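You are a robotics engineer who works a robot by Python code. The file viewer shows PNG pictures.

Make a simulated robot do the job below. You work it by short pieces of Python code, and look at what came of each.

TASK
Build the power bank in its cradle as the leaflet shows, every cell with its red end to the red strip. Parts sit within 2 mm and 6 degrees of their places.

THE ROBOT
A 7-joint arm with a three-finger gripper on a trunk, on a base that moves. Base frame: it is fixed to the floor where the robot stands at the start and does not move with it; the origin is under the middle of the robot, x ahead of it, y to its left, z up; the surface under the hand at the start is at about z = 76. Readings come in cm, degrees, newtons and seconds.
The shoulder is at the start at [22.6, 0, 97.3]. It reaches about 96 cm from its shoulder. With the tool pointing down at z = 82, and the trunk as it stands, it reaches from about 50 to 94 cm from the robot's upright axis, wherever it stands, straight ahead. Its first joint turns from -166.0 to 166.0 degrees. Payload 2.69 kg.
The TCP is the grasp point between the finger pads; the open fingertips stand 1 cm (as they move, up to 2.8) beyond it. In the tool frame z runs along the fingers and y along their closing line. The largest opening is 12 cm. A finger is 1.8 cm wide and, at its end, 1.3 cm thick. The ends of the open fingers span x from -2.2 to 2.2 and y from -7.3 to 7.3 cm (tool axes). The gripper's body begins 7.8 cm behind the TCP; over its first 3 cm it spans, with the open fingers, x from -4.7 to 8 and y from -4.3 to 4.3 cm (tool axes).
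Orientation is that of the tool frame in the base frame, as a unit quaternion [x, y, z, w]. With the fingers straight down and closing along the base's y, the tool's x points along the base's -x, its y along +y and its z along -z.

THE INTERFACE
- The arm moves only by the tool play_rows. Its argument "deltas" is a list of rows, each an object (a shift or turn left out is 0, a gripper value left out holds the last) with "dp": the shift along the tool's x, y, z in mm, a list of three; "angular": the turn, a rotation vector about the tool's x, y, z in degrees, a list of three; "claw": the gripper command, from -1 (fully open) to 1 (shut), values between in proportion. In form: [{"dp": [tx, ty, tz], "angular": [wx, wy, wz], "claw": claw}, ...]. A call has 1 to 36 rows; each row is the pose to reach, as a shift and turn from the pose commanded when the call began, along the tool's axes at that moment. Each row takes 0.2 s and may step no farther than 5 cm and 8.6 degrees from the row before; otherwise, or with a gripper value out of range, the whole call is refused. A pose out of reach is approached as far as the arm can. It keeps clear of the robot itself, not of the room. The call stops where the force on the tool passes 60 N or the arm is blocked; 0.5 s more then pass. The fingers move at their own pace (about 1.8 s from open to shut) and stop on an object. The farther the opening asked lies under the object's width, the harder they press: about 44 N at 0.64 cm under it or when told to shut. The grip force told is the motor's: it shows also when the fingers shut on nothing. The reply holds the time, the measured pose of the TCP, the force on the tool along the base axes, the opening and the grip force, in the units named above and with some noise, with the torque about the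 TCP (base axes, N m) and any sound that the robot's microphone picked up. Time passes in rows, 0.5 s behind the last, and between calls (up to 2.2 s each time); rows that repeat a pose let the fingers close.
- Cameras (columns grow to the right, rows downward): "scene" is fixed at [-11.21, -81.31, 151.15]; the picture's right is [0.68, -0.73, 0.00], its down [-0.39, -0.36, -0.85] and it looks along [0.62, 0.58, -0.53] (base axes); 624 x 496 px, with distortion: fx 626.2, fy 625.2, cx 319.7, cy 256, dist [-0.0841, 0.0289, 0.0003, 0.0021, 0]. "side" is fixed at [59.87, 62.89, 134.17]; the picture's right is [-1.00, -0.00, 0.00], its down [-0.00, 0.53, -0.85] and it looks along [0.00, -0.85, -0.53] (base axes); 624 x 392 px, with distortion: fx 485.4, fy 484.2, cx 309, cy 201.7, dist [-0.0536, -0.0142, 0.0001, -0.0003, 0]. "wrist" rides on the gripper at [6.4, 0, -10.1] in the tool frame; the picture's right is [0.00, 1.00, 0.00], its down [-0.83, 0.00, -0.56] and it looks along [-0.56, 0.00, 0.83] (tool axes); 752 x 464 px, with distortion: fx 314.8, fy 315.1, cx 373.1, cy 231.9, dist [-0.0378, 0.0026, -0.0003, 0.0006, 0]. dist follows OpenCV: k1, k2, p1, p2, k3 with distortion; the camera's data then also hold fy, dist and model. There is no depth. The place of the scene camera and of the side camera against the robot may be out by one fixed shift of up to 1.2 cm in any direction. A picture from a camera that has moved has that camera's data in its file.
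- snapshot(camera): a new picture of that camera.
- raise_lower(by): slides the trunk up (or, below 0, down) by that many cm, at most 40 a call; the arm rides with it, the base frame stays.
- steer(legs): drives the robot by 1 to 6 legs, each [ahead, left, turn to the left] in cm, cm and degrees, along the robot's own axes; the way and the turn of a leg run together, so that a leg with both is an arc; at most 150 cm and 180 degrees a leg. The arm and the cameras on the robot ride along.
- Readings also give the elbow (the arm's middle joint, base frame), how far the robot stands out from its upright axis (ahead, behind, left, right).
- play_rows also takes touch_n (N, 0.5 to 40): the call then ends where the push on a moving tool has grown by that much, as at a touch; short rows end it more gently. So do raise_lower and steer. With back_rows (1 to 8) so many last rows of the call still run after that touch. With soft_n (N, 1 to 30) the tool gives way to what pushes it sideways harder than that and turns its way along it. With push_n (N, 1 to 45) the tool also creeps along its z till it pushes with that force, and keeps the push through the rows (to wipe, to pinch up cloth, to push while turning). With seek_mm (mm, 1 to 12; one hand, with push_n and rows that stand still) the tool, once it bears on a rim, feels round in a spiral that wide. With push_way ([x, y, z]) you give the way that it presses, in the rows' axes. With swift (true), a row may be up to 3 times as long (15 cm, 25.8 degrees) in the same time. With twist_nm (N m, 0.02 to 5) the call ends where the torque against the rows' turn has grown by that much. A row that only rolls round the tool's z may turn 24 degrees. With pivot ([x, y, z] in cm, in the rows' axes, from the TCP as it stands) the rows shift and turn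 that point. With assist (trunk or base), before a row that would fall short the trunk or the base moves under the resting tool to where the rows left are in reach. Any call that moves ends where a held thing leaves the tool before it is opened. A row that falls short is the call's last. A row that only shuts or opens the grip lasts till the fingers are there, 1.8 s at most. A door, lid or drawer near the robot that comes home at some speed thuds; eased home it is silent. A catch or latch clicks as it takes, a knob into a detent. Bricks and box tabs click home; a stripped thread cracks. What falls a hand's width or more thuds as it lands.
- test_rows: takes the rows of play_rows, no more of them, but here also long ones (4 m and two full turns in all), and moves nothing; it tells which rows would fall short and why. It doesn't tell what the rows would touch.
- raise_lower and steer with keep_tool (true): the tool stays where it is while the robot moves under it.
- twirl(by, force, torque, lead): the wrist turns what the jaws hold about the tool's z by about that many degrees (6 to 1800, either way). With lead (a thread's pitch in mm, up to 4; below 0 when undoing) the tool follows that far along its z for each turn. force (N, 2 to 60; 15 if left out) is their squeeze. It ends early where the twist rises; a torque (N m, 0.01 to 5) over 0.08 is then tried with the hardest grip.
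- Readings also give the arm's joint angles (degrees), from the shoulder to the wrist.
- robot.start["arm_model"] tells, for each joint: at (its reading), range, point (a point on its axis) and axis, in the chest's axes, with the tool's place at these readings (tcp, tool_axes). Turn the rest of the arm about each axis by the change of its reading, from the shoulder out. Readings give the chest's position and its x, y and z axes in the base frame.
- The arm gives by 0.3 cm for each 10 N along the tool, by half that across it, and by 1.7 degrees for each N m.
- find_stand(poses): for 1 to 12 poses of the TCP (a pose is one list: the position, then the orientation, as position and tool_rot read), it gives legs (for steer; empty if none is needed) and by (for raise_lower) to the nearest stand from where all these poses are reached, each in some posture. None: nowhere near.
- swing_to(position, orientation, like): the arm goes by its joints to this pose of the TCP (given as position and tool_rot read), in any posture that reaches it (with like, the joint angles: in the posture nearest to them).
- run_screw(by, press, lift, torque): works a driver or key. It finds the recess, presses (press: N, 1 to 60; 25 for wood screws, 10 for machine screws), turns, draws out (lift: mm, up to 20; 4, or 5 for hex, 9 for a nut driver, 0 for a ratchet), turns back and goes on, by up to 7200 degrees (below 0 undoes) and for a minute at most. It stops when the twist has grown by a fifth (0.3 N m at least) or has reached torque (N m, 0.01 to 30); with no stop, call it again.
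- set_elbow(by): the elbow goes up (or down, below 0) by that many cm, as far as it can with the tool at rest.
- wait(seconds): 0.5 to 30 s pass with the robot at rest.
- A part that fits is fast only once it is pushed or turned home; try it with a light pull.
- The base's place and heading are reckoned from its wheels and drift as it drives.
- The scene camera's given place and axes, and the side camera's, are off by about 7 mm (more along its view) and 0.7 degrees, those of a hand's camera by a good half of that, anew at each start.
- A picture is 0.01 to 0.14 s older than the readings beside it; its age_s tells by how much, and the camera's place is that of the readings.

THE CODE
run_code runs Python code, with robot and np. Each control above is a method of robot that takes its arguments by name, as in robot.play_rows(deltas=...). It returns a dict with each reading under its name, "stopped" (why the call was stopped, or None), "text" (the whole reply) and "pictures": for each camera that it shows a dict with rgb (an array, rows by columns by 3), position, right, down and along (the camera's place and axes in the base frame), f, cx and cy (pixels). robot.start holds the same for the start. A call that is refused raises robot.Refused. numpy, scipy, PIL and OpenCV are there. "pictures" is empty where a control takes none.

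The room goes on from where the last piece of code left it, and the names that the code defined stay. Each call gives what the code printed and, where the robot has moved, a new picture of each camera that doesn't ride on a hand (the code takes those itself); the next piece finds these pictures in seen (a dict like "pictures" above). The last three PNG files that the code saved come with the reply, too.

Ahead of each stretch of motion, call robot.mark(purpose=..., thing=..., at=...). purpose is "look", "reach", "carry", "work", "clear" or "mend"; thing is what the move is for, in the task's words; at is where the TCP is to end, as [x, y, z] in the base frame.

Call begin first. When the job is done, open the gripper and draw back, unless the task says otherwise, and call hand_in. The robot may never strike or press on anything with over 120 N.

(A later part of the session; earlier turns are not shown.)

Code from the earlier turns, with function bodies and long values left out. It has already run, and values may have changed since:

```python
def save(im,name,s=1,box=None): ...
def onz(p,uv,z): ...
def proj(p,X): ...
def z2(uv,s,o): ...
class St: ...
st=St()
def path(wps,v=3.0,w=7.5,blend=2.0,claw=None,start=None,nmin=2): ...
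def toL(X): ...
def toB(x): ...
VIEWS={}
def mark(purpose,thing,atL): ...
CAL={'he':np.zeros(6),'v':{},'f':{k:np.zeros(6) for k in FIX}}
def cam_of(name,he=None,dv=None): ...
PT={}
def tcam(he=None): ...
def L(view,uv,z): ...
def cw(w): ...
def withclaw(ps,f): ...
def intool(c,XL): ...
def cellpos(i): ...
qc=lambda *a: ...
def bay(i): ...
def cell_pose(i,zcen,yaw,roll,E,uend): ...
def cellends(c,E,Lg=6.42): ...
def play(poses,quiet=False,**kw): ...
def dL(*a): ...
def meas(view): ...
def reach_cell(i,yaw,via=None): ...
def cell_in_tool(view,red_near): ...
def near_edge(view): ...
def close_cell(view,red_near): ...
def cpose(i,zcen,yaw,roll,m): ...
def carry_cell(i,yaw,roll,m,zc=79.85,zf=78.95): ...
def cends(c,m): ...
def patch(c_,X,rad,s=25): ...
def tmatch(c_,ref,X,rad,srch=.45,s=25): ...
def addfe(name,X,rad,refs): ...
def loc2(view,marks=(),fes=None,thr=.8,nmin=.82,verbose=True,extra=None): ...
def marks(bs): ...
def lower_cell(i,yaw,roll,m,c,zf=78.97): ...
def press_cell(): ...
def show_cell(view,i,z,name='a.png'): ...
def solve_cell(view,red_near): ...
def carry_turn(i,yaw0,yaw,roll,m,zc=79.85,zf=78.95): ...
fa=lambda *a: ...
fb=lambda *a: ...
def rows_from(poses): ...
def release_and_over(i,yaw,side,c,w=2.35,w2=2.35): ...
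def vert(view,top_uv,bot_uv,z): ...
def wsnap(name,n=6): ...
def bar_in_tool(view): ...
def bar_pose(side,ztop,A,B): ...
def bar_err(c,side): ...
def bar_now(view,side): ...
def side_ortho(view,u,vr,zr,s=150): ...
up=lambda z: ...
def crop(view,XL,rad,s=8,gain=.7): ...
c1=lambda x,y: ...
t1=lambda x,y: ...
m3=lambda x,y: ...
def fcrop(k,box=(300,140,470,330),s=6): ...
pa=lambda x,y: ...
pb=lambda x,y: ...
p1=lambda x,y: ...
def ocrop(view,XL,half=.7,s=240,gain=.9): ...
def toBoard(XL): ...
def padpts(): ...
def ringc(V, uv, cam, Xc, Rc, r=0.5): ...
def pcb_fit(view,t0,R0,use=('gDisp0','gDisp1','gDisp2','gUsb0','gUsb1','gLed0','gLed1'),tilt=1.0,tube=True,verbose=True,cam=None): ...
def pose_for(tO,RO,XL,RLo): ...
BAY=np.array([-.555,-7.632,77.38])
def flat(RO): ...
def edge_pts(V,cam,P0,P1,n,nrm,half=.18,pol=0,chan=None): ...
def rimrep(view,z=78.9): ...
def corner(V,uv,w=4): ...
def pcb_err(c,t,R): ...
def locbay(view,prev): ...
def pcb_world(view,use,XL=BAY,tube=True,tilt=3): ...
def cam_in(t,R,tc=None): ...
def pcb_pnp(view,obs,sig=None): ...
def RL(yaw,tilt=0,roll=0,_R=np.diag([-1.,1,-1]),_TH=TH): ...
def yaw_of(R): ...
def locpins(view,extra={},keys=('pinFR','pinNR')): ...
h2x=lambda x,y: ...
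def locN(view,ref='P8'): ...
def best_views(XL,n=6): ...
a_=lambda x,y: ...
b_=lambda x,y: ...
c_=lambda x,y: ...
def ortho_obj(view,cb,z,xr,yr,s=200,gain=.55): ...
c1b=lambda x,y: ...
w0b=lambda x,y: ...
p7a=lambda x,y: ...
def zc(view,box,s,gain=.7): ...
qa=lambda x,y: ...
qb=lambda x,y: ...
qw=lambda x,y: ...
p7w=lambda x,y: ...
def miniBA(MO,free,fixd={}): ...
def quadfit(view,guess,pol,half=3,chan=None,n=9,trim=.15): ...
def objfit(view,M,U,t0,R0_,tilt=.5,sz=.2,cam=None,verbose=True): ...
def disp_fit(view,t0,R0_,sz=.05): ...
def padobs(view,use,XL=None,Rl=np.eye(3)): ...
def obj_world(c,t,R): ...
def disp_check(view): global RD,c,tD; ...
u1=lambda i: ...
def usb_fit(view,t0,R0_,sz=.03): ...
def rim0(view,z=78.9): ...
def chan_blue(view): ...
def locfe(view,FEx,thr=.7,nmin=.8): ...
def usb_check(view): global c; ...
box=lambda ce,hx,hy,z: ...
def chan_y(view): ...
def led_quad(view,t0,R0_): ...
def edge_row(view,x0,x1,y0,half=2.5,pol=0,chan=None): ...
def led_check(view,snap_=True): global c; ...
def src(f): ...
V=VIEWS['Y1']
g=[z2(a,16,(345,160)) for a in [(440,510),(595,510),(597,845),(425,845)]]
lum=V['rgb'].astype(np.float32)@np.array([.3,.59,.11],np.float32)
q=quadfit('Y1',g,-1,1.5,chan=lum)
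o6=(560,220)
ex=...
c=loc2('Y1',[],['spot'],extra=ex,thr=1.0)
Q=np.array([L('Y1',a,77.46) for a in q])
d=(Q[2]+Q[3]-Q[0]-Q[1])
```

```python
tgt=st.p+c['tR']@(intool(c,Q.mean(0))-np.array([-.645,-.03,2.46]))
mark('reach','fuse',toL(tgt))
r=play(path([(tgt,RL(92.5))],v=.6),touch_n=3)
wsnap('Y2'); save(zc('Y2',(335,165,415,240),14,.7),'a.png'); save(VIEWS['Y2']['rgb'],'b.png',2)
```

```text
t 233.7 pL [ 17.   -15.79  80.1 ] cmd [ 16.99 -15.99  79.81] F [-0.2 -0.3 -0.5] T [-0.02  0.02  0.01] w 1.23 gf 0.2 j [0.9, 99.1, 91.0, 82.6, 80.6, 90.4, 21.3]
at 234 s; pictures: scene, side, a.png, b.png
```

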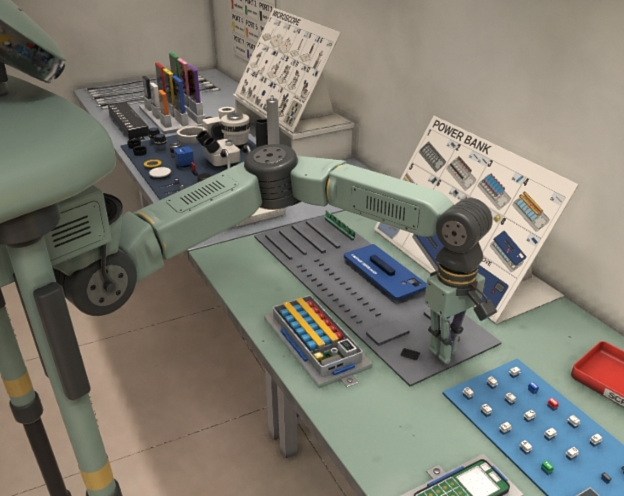

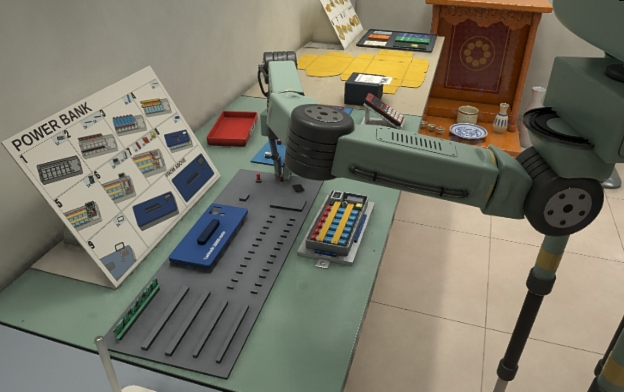

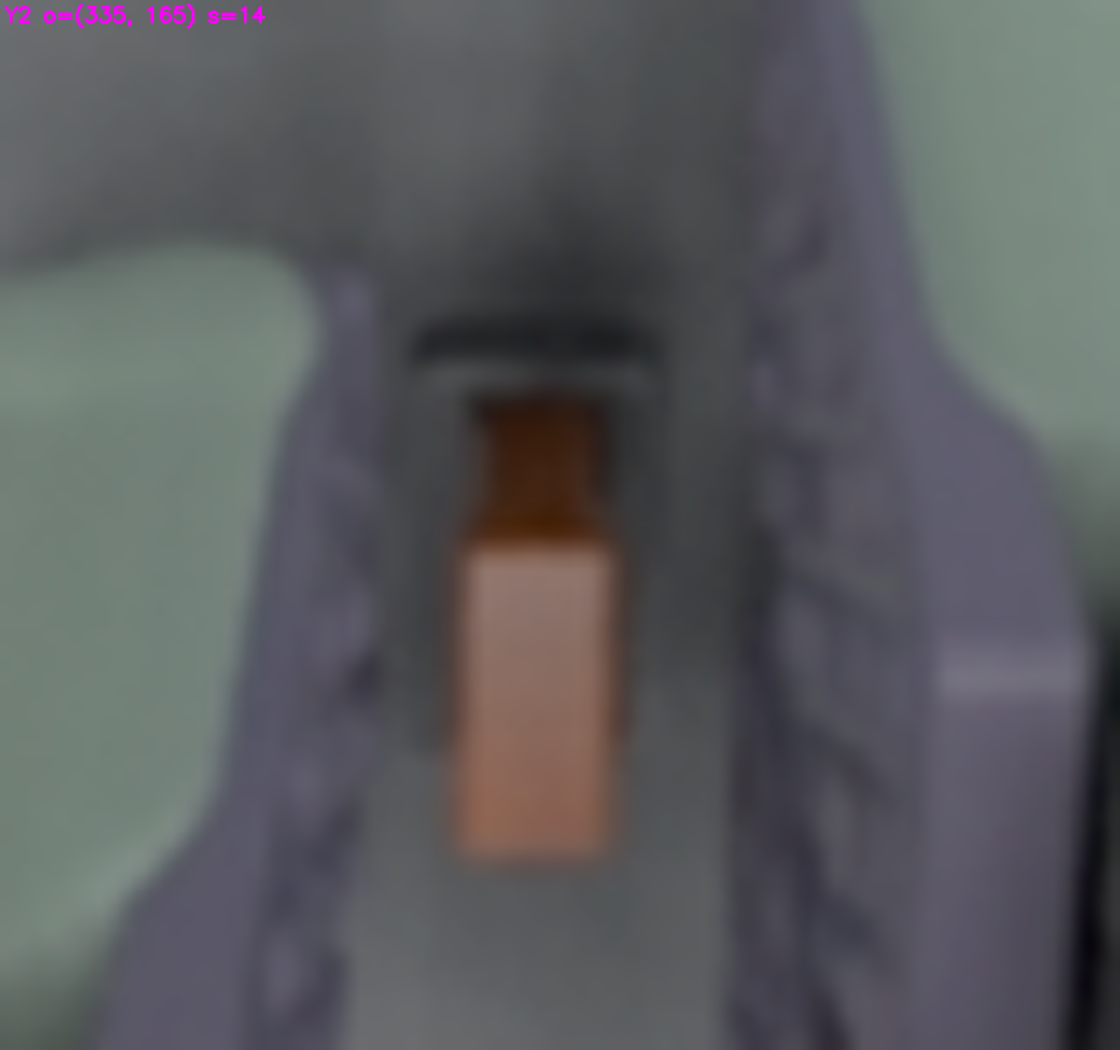

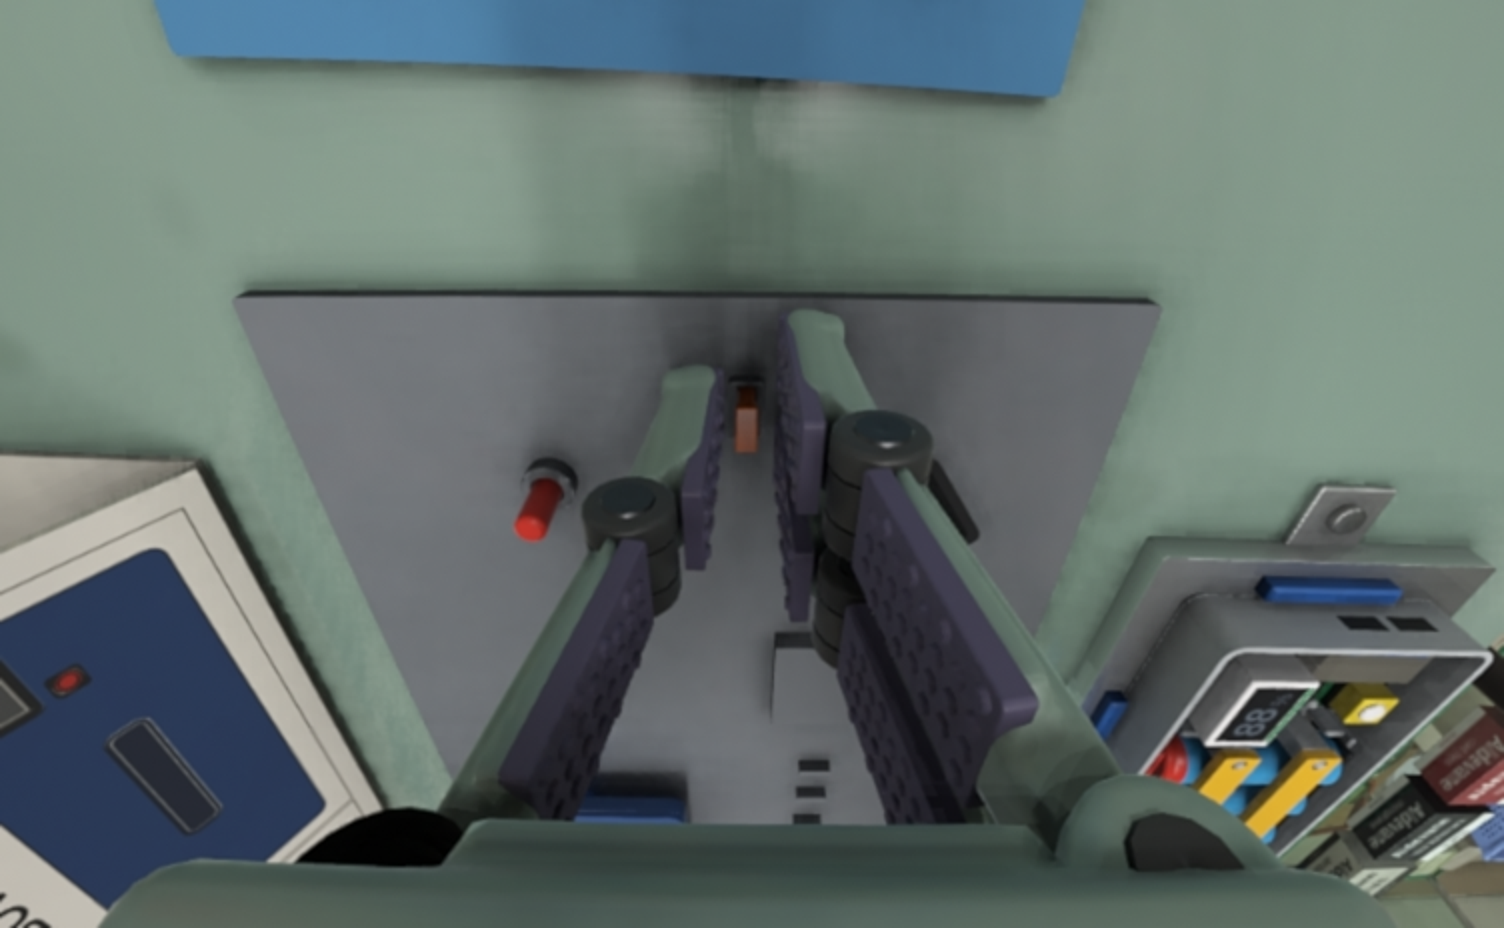

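```python
def lumof(v): return VIEWS[v]['rgb'].astype(np.float32)@np.array([.3,.59,.11],np.float32)
g=[z2(a,14,(335,165)) for a in [(465,548),(610,548),(610,860),(455,860)]]
q2=quadfit('Y2',g,-1,1.5,chan=lumof('Y2')); print(q2.round(2))
V=VIEWS['Y2']; CAL['v']['Y2']=CAL['v']['Y1'].copy(); c2=cam_of('Y2'); c1=cam_of('Y1')
ex={}
for k in ['m_btn','plate4','plate1','pinFR','pinNR','bolt-']:
    uv,s_=tmatch(c2,c1,PT[k],.6,.4); ex[k]=uv; print(k,round(s_,2),(uv-proj(c2,PT[k])).round(1))
c2=loc2('Y2',[],['spot'],extra=ex)
Q2=np.array([L('Y2',a,77.46) for a in q2]); print(Q2.round(3),Q2.mean(0).round(3),'in tool',intool(c2,Q2.mean(0)).round(3))
```

```text
[[367.98 203.82]
 [377.86 203.71]
 [377.55 225.49]
 [367.58 225.55]]
m_btn 0.99 [-2.9 -1.2]
Traceback (most recent call last):
  File "code170", line 8, in <module>
    uv,s_=tmatch(c2,c1,PT[k],.6,.4); ex[k]=uv; print(k,round(s_,2),(uv-proj(c2,PT[k])).round(1))
                                                                    ~~^~~~~~~~~~~~~~~
TypeError: unsupported operand type(s) for -: 'NoneType' and 'float'
at 234 s; pictures: none, as the robot has not moved
```

```python
def relloc(view,ref,keys,rad=.6,sr=.4,nmin=.8,thr=.8,verbose=True):
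    """locate a view from a located one by template matching round the given 3D points"""
    CAL['v'][view]=CAL['v'].get(ref,np.zeros(6)).copy()*0; cc=cam_of(view); cr=cam_of(ref); ex={}
    for k in keys:
        try: uv,s_=tmatch(cc,cr,PT[k],rad,sr)
        except Exception: continue
        if uv is not None and s_>nmin: ex[k]=uv
    return loc2(view,[],['spot'],extra=ex,thr=thr,verbose=verbose)
c2=relloc('Y2','Y1',['m_btn','plate4','plate1','pinFR','pinNR','bolt-','m_fFL'])
Q2=np.array([L('Y2',a,77.46) for a in q2]); print(Q2.round(3),Q2.mean(0).round(3),'in tool',intool(c2,Q2.mean(0)).round(3), toL(c2['tp']).round(3))
```

```text
loc Y2 m_btn plate1 pinFR pinNR bolt- | d [ 0.04  0.12 -0.02] max 0.3 rel [ 17.615 -17.917  79.96 ] err [0.05 0.02 0.15] rot [ 0.15  0.14 -0.01]
[[ 17.346 -15.893  77.46 ]
 [ 16.9   -15.923  77.46 ]
 [ 16.843 -14.753  77.46 ]
 [ 17.314 -14.724  77.46 ]] [ 17.101 -15.323  77.46 ] in tool [-0.634 -0.089  2.502] [ 17.045 -15.967  79.96 ]
at 234 s; pictures: none, as the robot has not moved
```

```python
p1=st.p+dL(0.03,0,-.04); R1=st.R
mark('reach','fuse',toL(p1))
r=play([(p1,R1,cw(.8)),(p1,R1,cw(.25)),(p1,R1,cw(.25))])
wsnap('Y3')
print(r['gripper_width'],r['gripper_force'])
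save(zc('Y3',(335,165,415,240),14,.6),'a.png')
```

```text
t 234.7 pL [ 17.   -15.81  80.08] cmd [ 17.02 -15.99  79.77] F [0.3 0.2 3. ] T [0.01 0.01 0.01] w 0.51 gf 29.6 j [0.8, 99.1, 91.0, 82.9, 80.8, 90.1, 21.1]
   > mean force: [0.29, 0.28, 2.17]
0.51 29.6
at 235 s; pictures: scene, side, a.png
```

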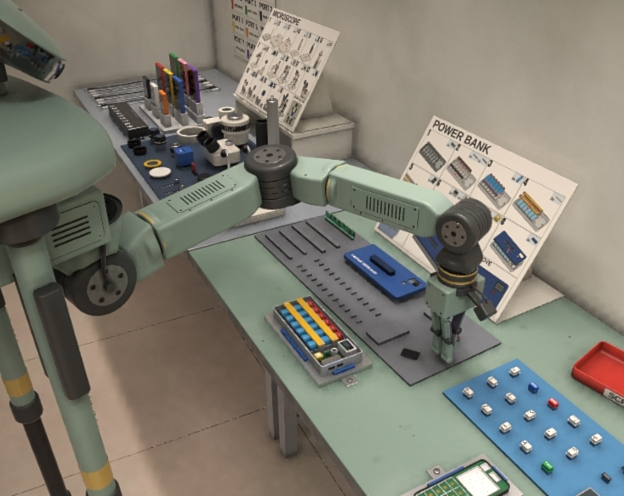

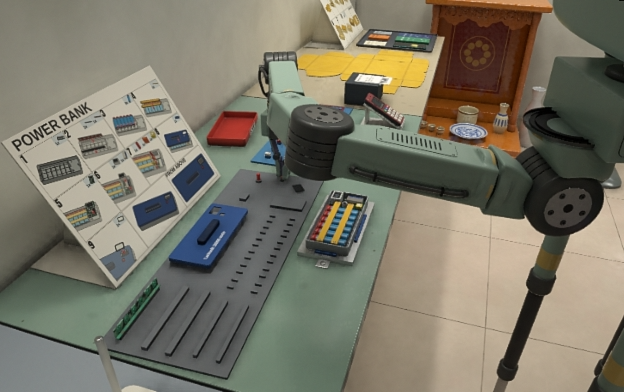

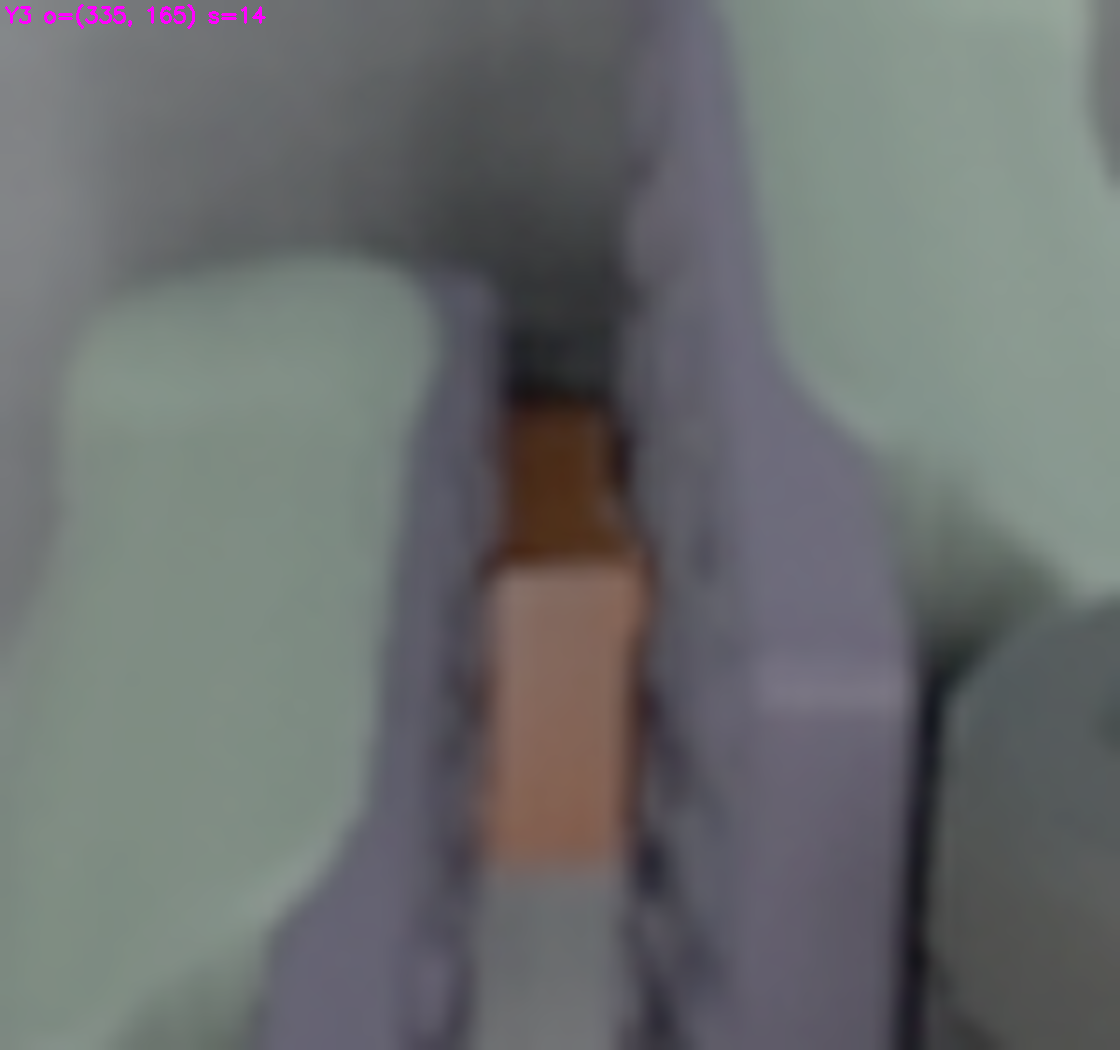

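```python
p0=toL(st.p); goal=np.array([-1.62,-7.60,83.0])
mark('carry','fuse',goal)
ps=path([(toB(p0+[0,0,1.6]),st.R),(toB([p0[0]-2.5,p0[1]+1.0,84.6]),RL(92)),(toB([goal[0]+2.0,goal[1]-.9,84.9]),RL(90.3)),(toB(goal+[0,0,.9]),RL(90)),(toB(goal),RL(90))],v=2.0,blend=1.0)
print(len(ps))
r=play(ps)
wsnap('Y4'); c=locbay('Y4','P4')
save(VIEWS['Y4']['rgb'],'b.png',2); save(zc('Y4',(325,140,425,235),12,.6),'a.png')
```

```text
14
t 238.0 pL [-1.64 -7.41 83.12] cmd [-1.62 -7.6  83.  ] F [0.7 0.5 0.4] T [-0.02  0.01 -0.01] w 0.51 gf 42.6 j [-21.8, 103.4, 80.6, 126.0, 73.9, 89.8, 1.8]
loc Y4 q1 q4 qb qs1 qs2 qF qN | d [-0.03  0.12 -0.1 ] max 0.4 rel [-1.102 -9.564 82.977] err [-0.05 -0.01 -0.02] rot [ 0.1 -0.3  0.1]
at 238 s; pictures: scene, side, b.png, a.png
```

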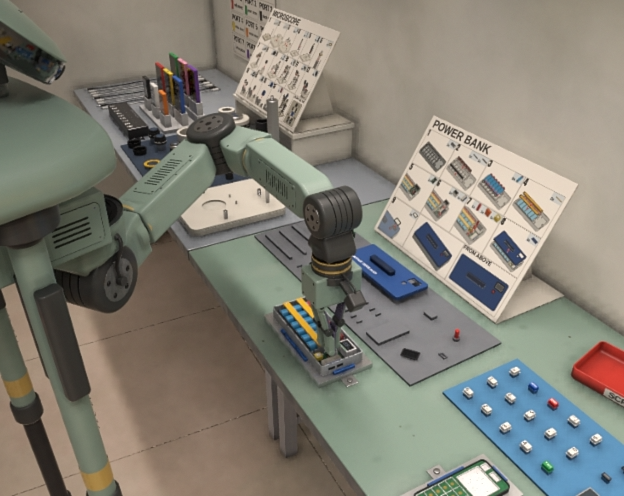

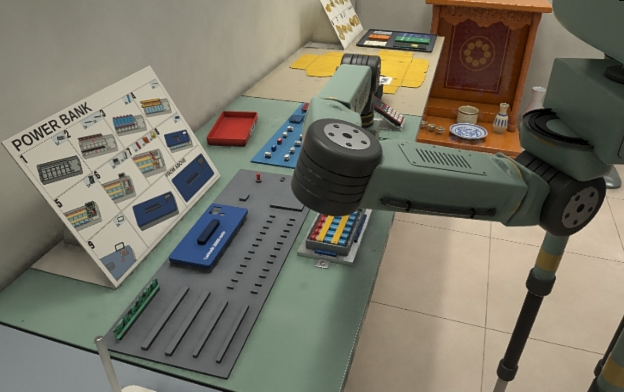

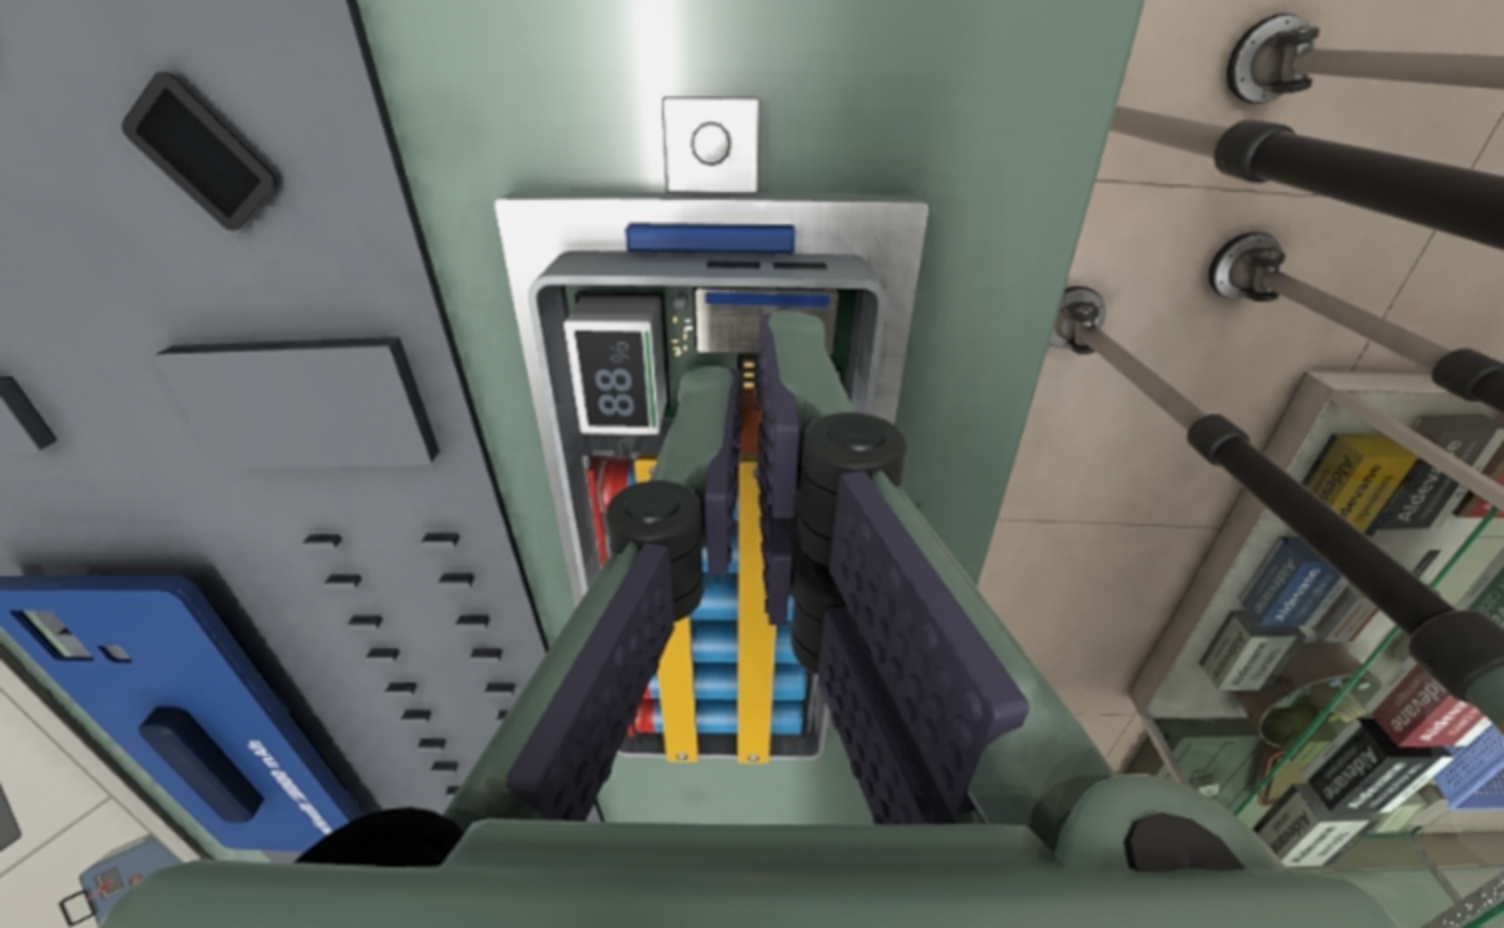

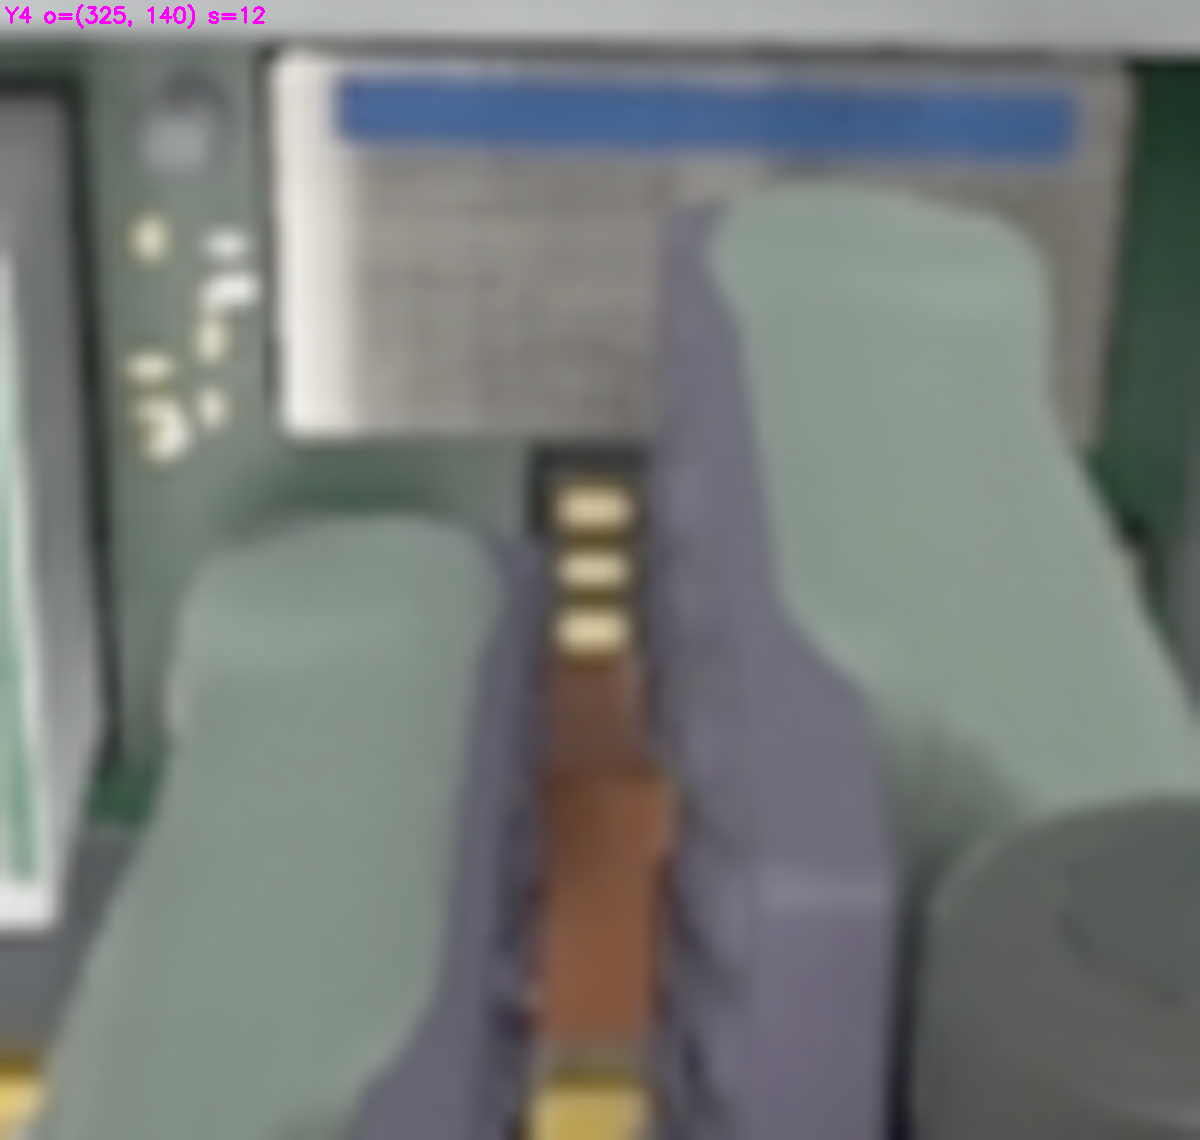

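```python
def redch(v):
    im=VIEWS[v]['rgb'].astype(np.float32); return im[...,0]-im[...,2]
g=[z2(a,14,(335,165)) for a in [(490,570),(645,562),(628,865),(478,868)]]
q3=quadfit('Y3',g,-1,1.2,chan=lumof('Y3')); print(q3.round(2))
MF=np.array([[.23,-.585,0],[-.23,-.585,0],[-.23,.585,0],[.23,.585,0]])
tc=tcam()
def ont(uv,z): return onz(tc,uv,z)
print('Y2',np.array([ont(a,2.5) for a in q2]).round(3)); print('Y3',np.array([ont(a,2.48) for a in q3]).round(3))
for v in('Y2','Y3','Y4'):
    print(v,[round(edge_row(v,372,376,y0,2,0,chan=lumof(v)),2) for y0 in(193.8,204.5,226)])
M=padpts(); o=padobs('Y4',('gFuse0','gFuse1','gFuse2')); c=cam_of('Y4')
for k,uv in o.items(): print(k,uv.round(2),toL(onz(c,uv,BAY[2]+M[k][2])).round(3))
A=np.hstack([zc('Y3',(360,180,390,235),16,.5),zc('Y4',(360,180,390,235),16,.5)]); save(A,'a.png')
# blade centre columns
for v in('Y2','Y3','Y4'):
    rc=redch(v)
    for y0 in(196,199,202,208,215,222):
        row=rc[y0-1:y0+2,366:383].mean(0); w=np.clip(row-row.max()*.4,0,None); print(v,y0,round((np.arange(366,383)*w).sum()/w.sum(),2),end=' | ')
    print()
```

```text
[[370.01 205.32]
 [380.15 204.83]
 [378.69 227.63]
 [369.01 225.51]]
Y2 [[-0.054 -0.31   2.5  ]
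 [-0.043  0.138  2.5  ]
 [-1.212  0.143  2.5  ]
 [-1.221 -0.328  2.5  ]]
Y3 [[-0.119 -0.217  2.48 ]
 [-0.088  0.242  2.48 ]
 [-1.319  0.199  2.48 ]
 [-1.205 -0.26   2.48 ]]
Y2 [np.float64(192.45), np.float64(203.86), np.float64(225.44)]
Y3 [np.float64(193.97), np.float64(205.12), np.float64(226.57)]
Y4 [np.float64(193.15), np.float64(204.79), np.float64(226.43)]
gFuse0 [373.96 181.9 ] [-1.596 -7.228 77.433]
gFuse1 [373.92 186.97] [-1.597 -6.928 77.433]
gFuse2 [373.88 192.04] [-1.599 -6.621 77.433]
Y2 196 373.17 | Y2 199 373.02 | Y2 202 372.79 | Y2 208 372.83 | Y2 215 372.91 | Y2 222 372.36 | 
Y3 196 374.42 | Y3 199 374.54 | Y3 202 374.84 | Y3 208 375.88 | Y3 215 374.67 | Y3 222 374.27 | 
Y4 196 374.21 | Y4 199 374.36 | Y4 202 374.53 | Y4 208 376.12 | Y4 215 374.8 | Y4 222 374.13 |
at 238 s; pictures: a.png
```

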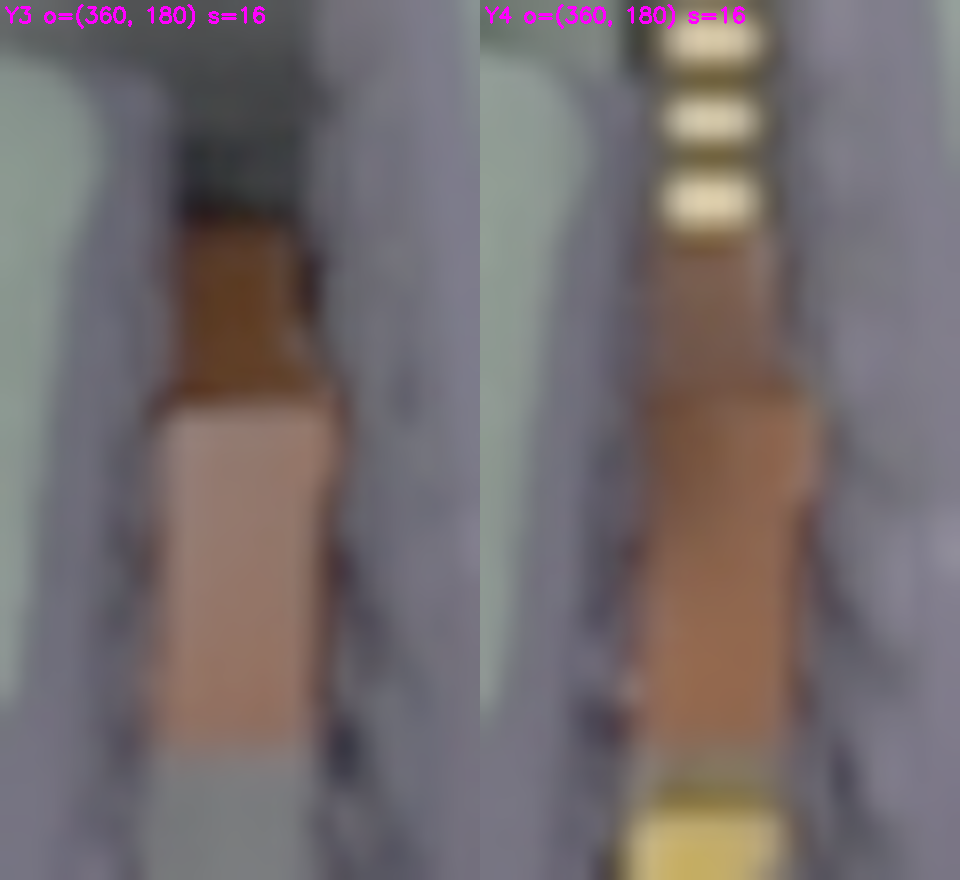

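```python
tF=np.array([-.67,-.035,3.67]); SF=np.array([-1.597,-6.93])
X=toL(c['tp']+c['tR']@tF); print('fuse bottom',X.round(3))
d=np.r_[SF-X[:2],77.95-X[2]]; print(d.round(3))
tgt=toL(st.p)+d
mark('carry','fuse',tgt)
r=play(path([(toB(tgt+[0,0,.9]),st.R),(toB(tgt),st.R)],v=.45,blend=.3),touch_n=2.5)
wsnap('Y5'); c=locbay('Y5','P4'); X=toL(c['tp']+c['tR']@tF); print('fuse bottom',X.round(3))
save(zc('Y5',(325,140,425,235),12,.6),'a.png')
```

```text
fuse bottom [-1.618 -6.938 79.308]
[ 0.021  0.008 -1.358]
t 239.4 pL [-1.58 -7.52 81.87] cmd [-1.6  -7.59 81.64] F [ 0.6  0.4 -0.3] T [-0.    0.01  0.01] w 0.51 gf 42.2 j [-21.7, 102.6, 82.3, 126.5, 75.6, 88.8, 1.6]
loc Y5 q1 q4 qb qs1 qs2 qF qN | d [-0.03  0.09 -0.04] max 0.5 rel [-1.05  -9.576 81.687] err [-0.02 -0.03  0.05] rot [ 0.11 -0.24  0.09]
fuse bottom [-1.57  -6.948 78.019]
at 239 s; pictures: scene, side, a.png
```

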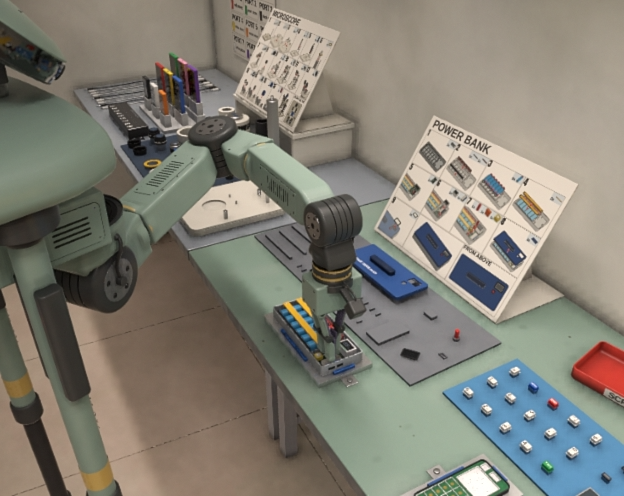

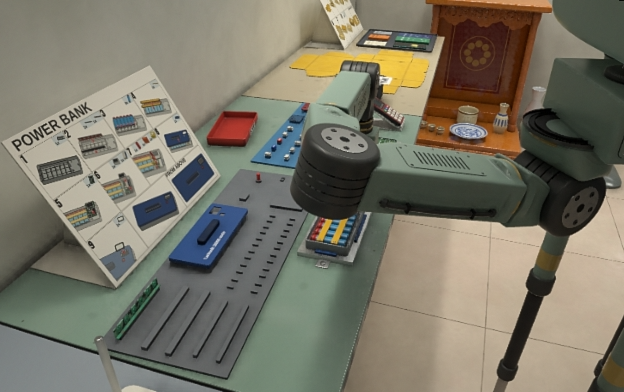

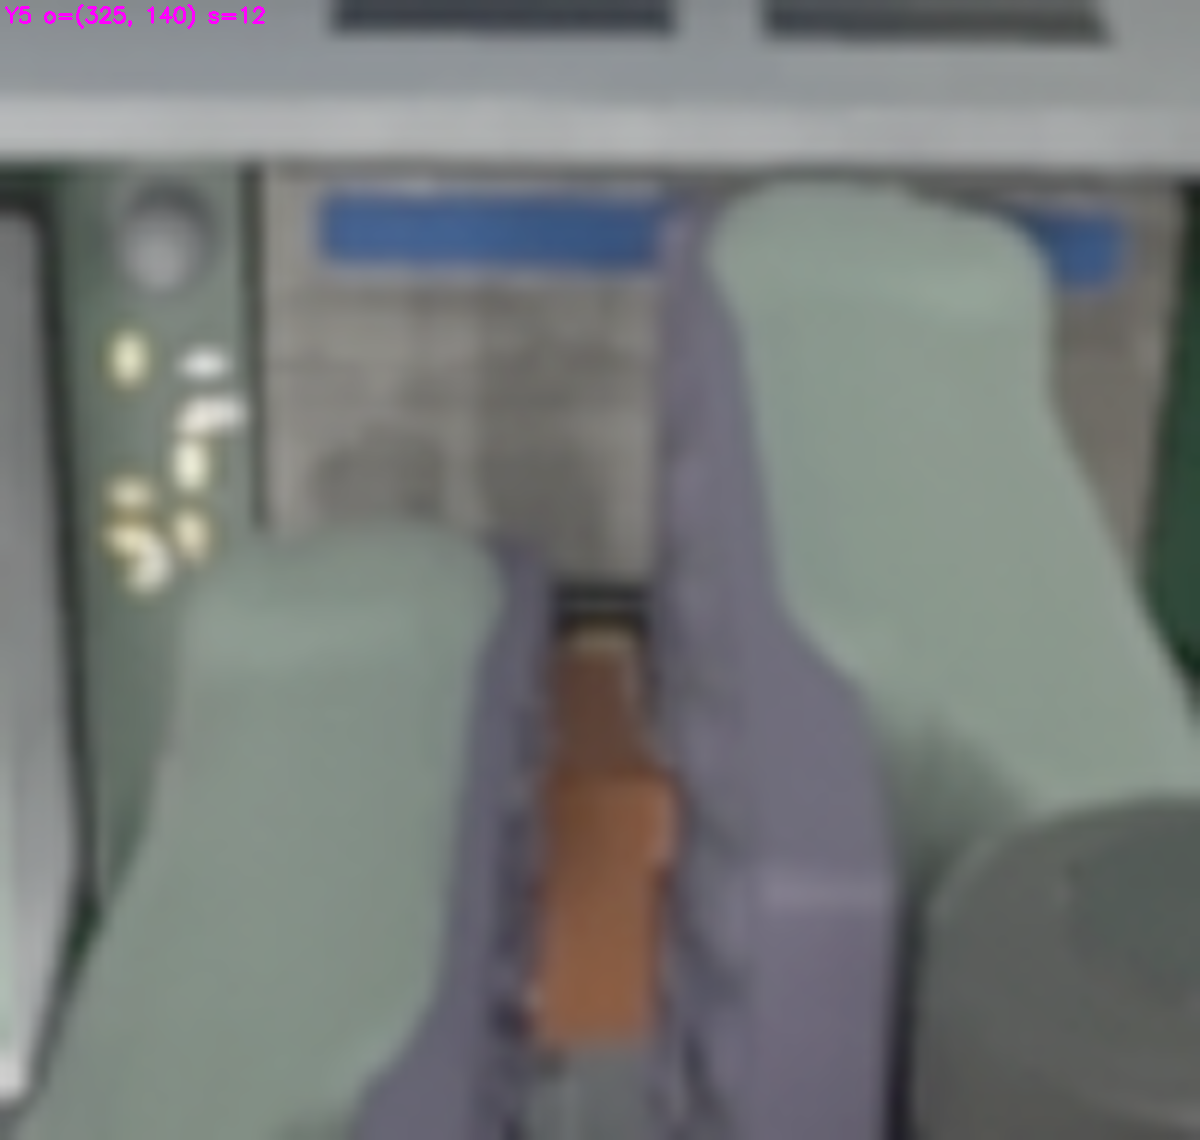

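```python
tgt=toL(st.p)+np.r_[SF-X[:2],77.58-X[2]]
mark('carry','fuse',tgt)
p0=st.p.copy()
r=play([(p0+(toB(tgt)-p0)*np.array([min(1,2*s),min(1,2*s),s]),st.R,None) for s in (.3,.55,.8,1,1,1)],touch_n=2.5)
wsnap('Y6'); c=locbay('Y6','P4'); X=toL(c['tp']+c['tR']@tF); print('fuse bottom',X.round(3))
save(np.hstack([zc('Y5',(355,170,395,235),14,.5),zc('Y6',(355,170,395,235),14,.5)]),'a.png')
```

```text
t 240.8 pL [-1.59 -7.59 81.36] cmd [-1.63 -7.57 81.2 ] F [-0.2 -0.2  0.3] T [ 0.04 -0.06 -0.01] w 0.51 gf 42.8 j [-21.7, 102.3, 82.9, 126.7, 76.1, 88.5, 1.5]
   > mean force: [0.08, -0.13, 0.14]
loc Y6 q1 q4 qb qs1 qs2 qF qN | d [ 0.05  0.08 -0.14] max 0.6 rel [-1.059 -9.567 81.243] err [-0.   -0.04  0.04] rot [ 0.15 -0.39  0.06]
fuse bottom [-1.57  -6.938 77.575]
at 241 s; pictures: scene, side, a.png
```

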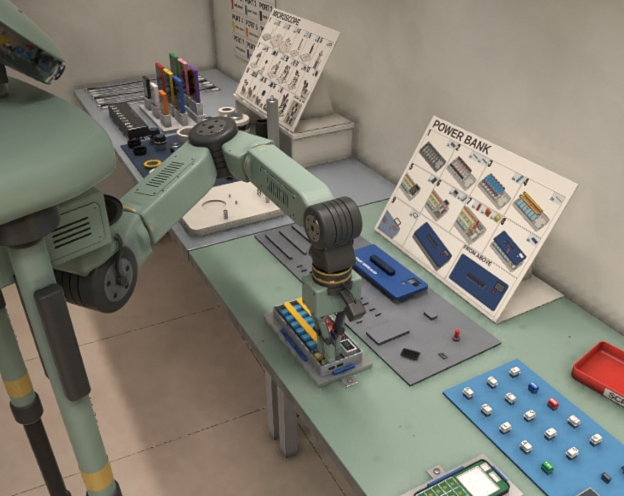

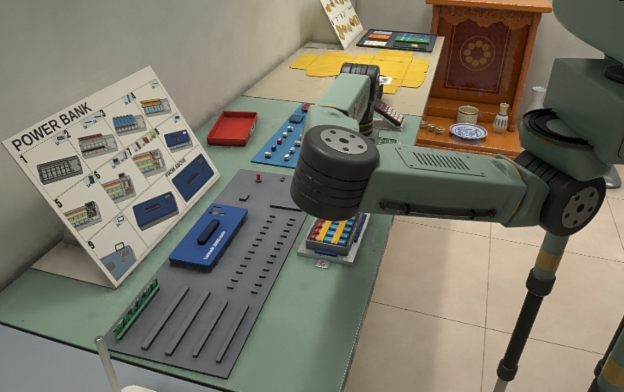

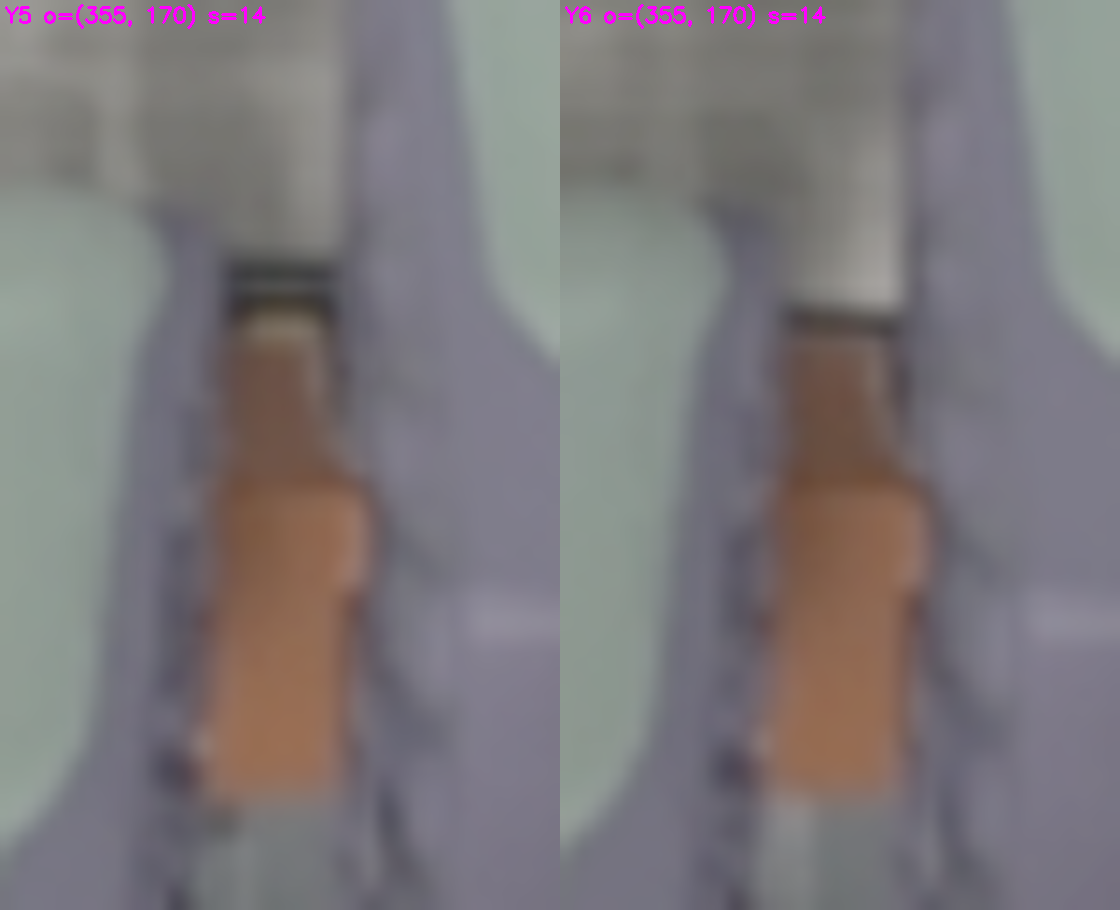

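```python
p0=st.p.copy()
mark('work','fuse',toL(p0)-[0,0,.3])
r=play([(p0+dL(0,0,-.06*i),st.R,None) for i in range(1,8)],touch_n=7)
wsnap('Y7'); c=locbay('Y7','P4'); X=toL(c['tp']+c['tR']@tF); print('fuse bottom',X.round(3))
save(np.hstack([zc('Y6',(355,170,395,235),14,.5),zc('Y7',(355,170,395,235),14,.5)]),'a.png')
```

```text
t 242.8 pL [-1.68 -7.54 81.28] cmd [-1.63 -7.57 80.84] F [-0.7 -0.   1.7] T [-0.    0.01  0.04] w 0.51 gf 42.2 j [-21.7, 102.3, 83.0, 126.7, 76.2, 88.4, 1.5]
   > heard: snap
   > stopped in row 7: the force on the tool changed by as much as was asked; the commanded pose now lies on the row's line, as far along as the tool got
loc Y7 q1 q4 qb qs1 qs2 qF qN | d [-0.09  0.04 -0.07] max 0.6 rel [-1.057 -9.548 81.152] err [-0.   -0.02  0.31] rot [ 0.09 -0.16  0.09]
fuse bottom [-1.582 -6.922 77.484]
at 243 s; pictures: scene, side, a.png
```

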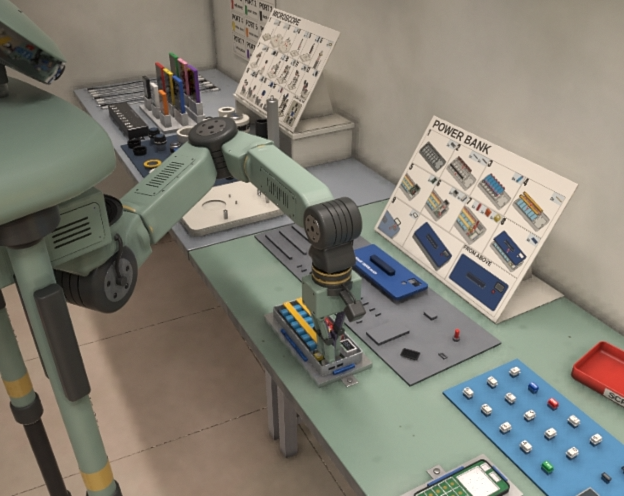

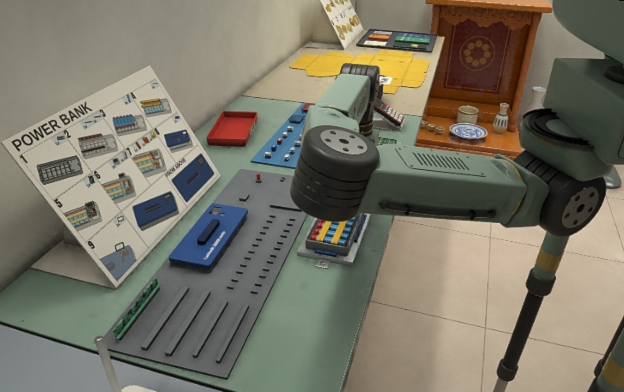

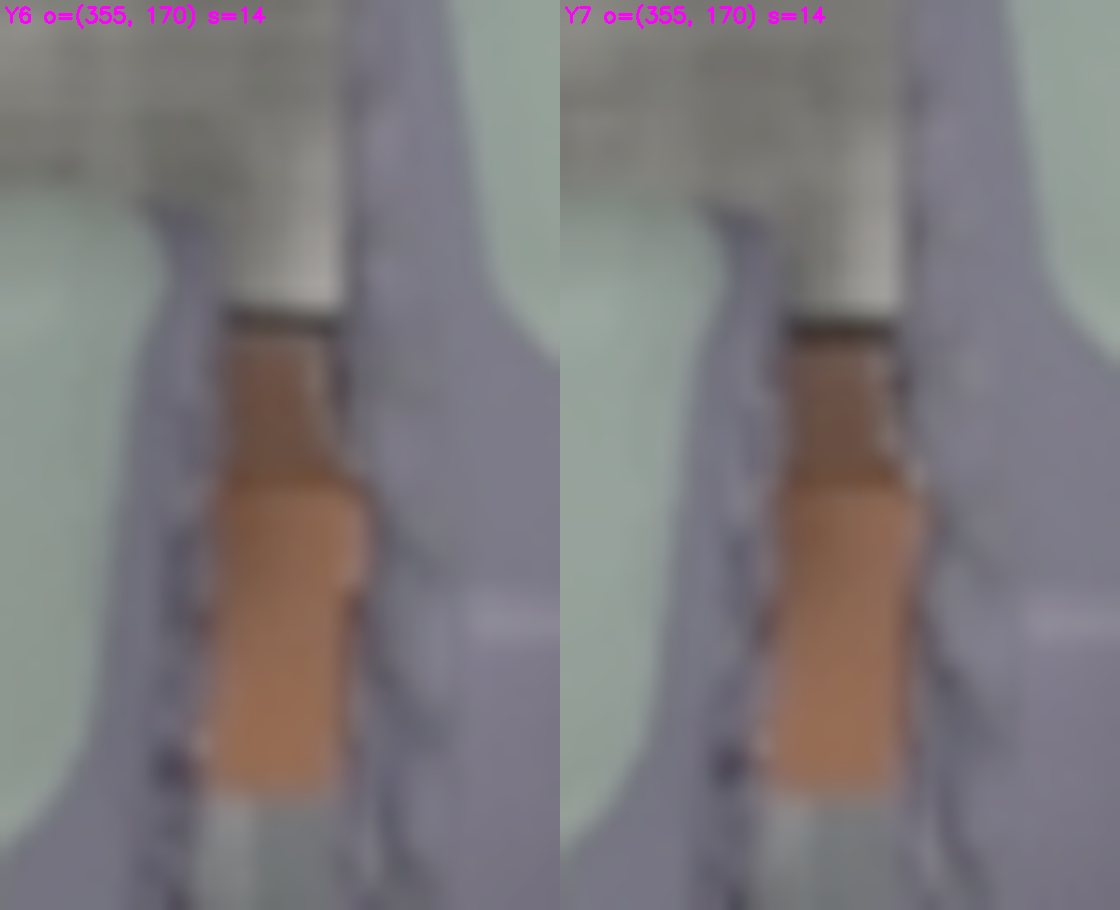

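```python
p0=toL(st.p); p0[2]=81.07; st.p=toB(p0)
mark('clear','fuse',p0+[0,0,3.4])
rows=[(st.p+dL(0,0,.03),st.R,cw(.95)),(st.p+dL(0,0,.05),st.R,cw(.95)),(st.p+dL(0,0,.08),st.R,cw(.95)),(st.p+dL(0,0,.2),st.R,cw(.95)),(st.p+dL(0,0,.6),st.R,cw(.95)),(st.p+dL(0,0,1.4),st.R,cw(.95)),(st.p+dL(0,0,2.5),st.R,cw(1.5)),(st.p+dL(0,0,3.4),st.R,cw(1.5))]
r=play(rows)
wsnap('Y8'); c=locbay('Y8','P4')
save(zc('Y8',(270,110,450,240),7,.6),'a.png'); save(VIEWS['Y8']['rgb'],'b.png',2)
```

```text
t 244.8 pL [-1.7  -7.45 84.69] cmd [-1.63 -7.57 84.47] F [ 0.1 -0.2  0.5] T [-0.03 -0.01 -0.01] w 1.49 gf 0.1 j [-22.0, 104.5, 78.6, 125.3, 71.9, 90.8, 2.2]
loc Y8 q1 q4 qb qs1 qs2 qF qN | d [-0.04  0.05 -0.14] max 0.2 rel [-1.188 -9.582 84.536] err [-0.13 -0.06  0.07] rot [ 0.12 -0.17  0.03]
at 245 s; pictures: scene, side, a.png, b.png
```

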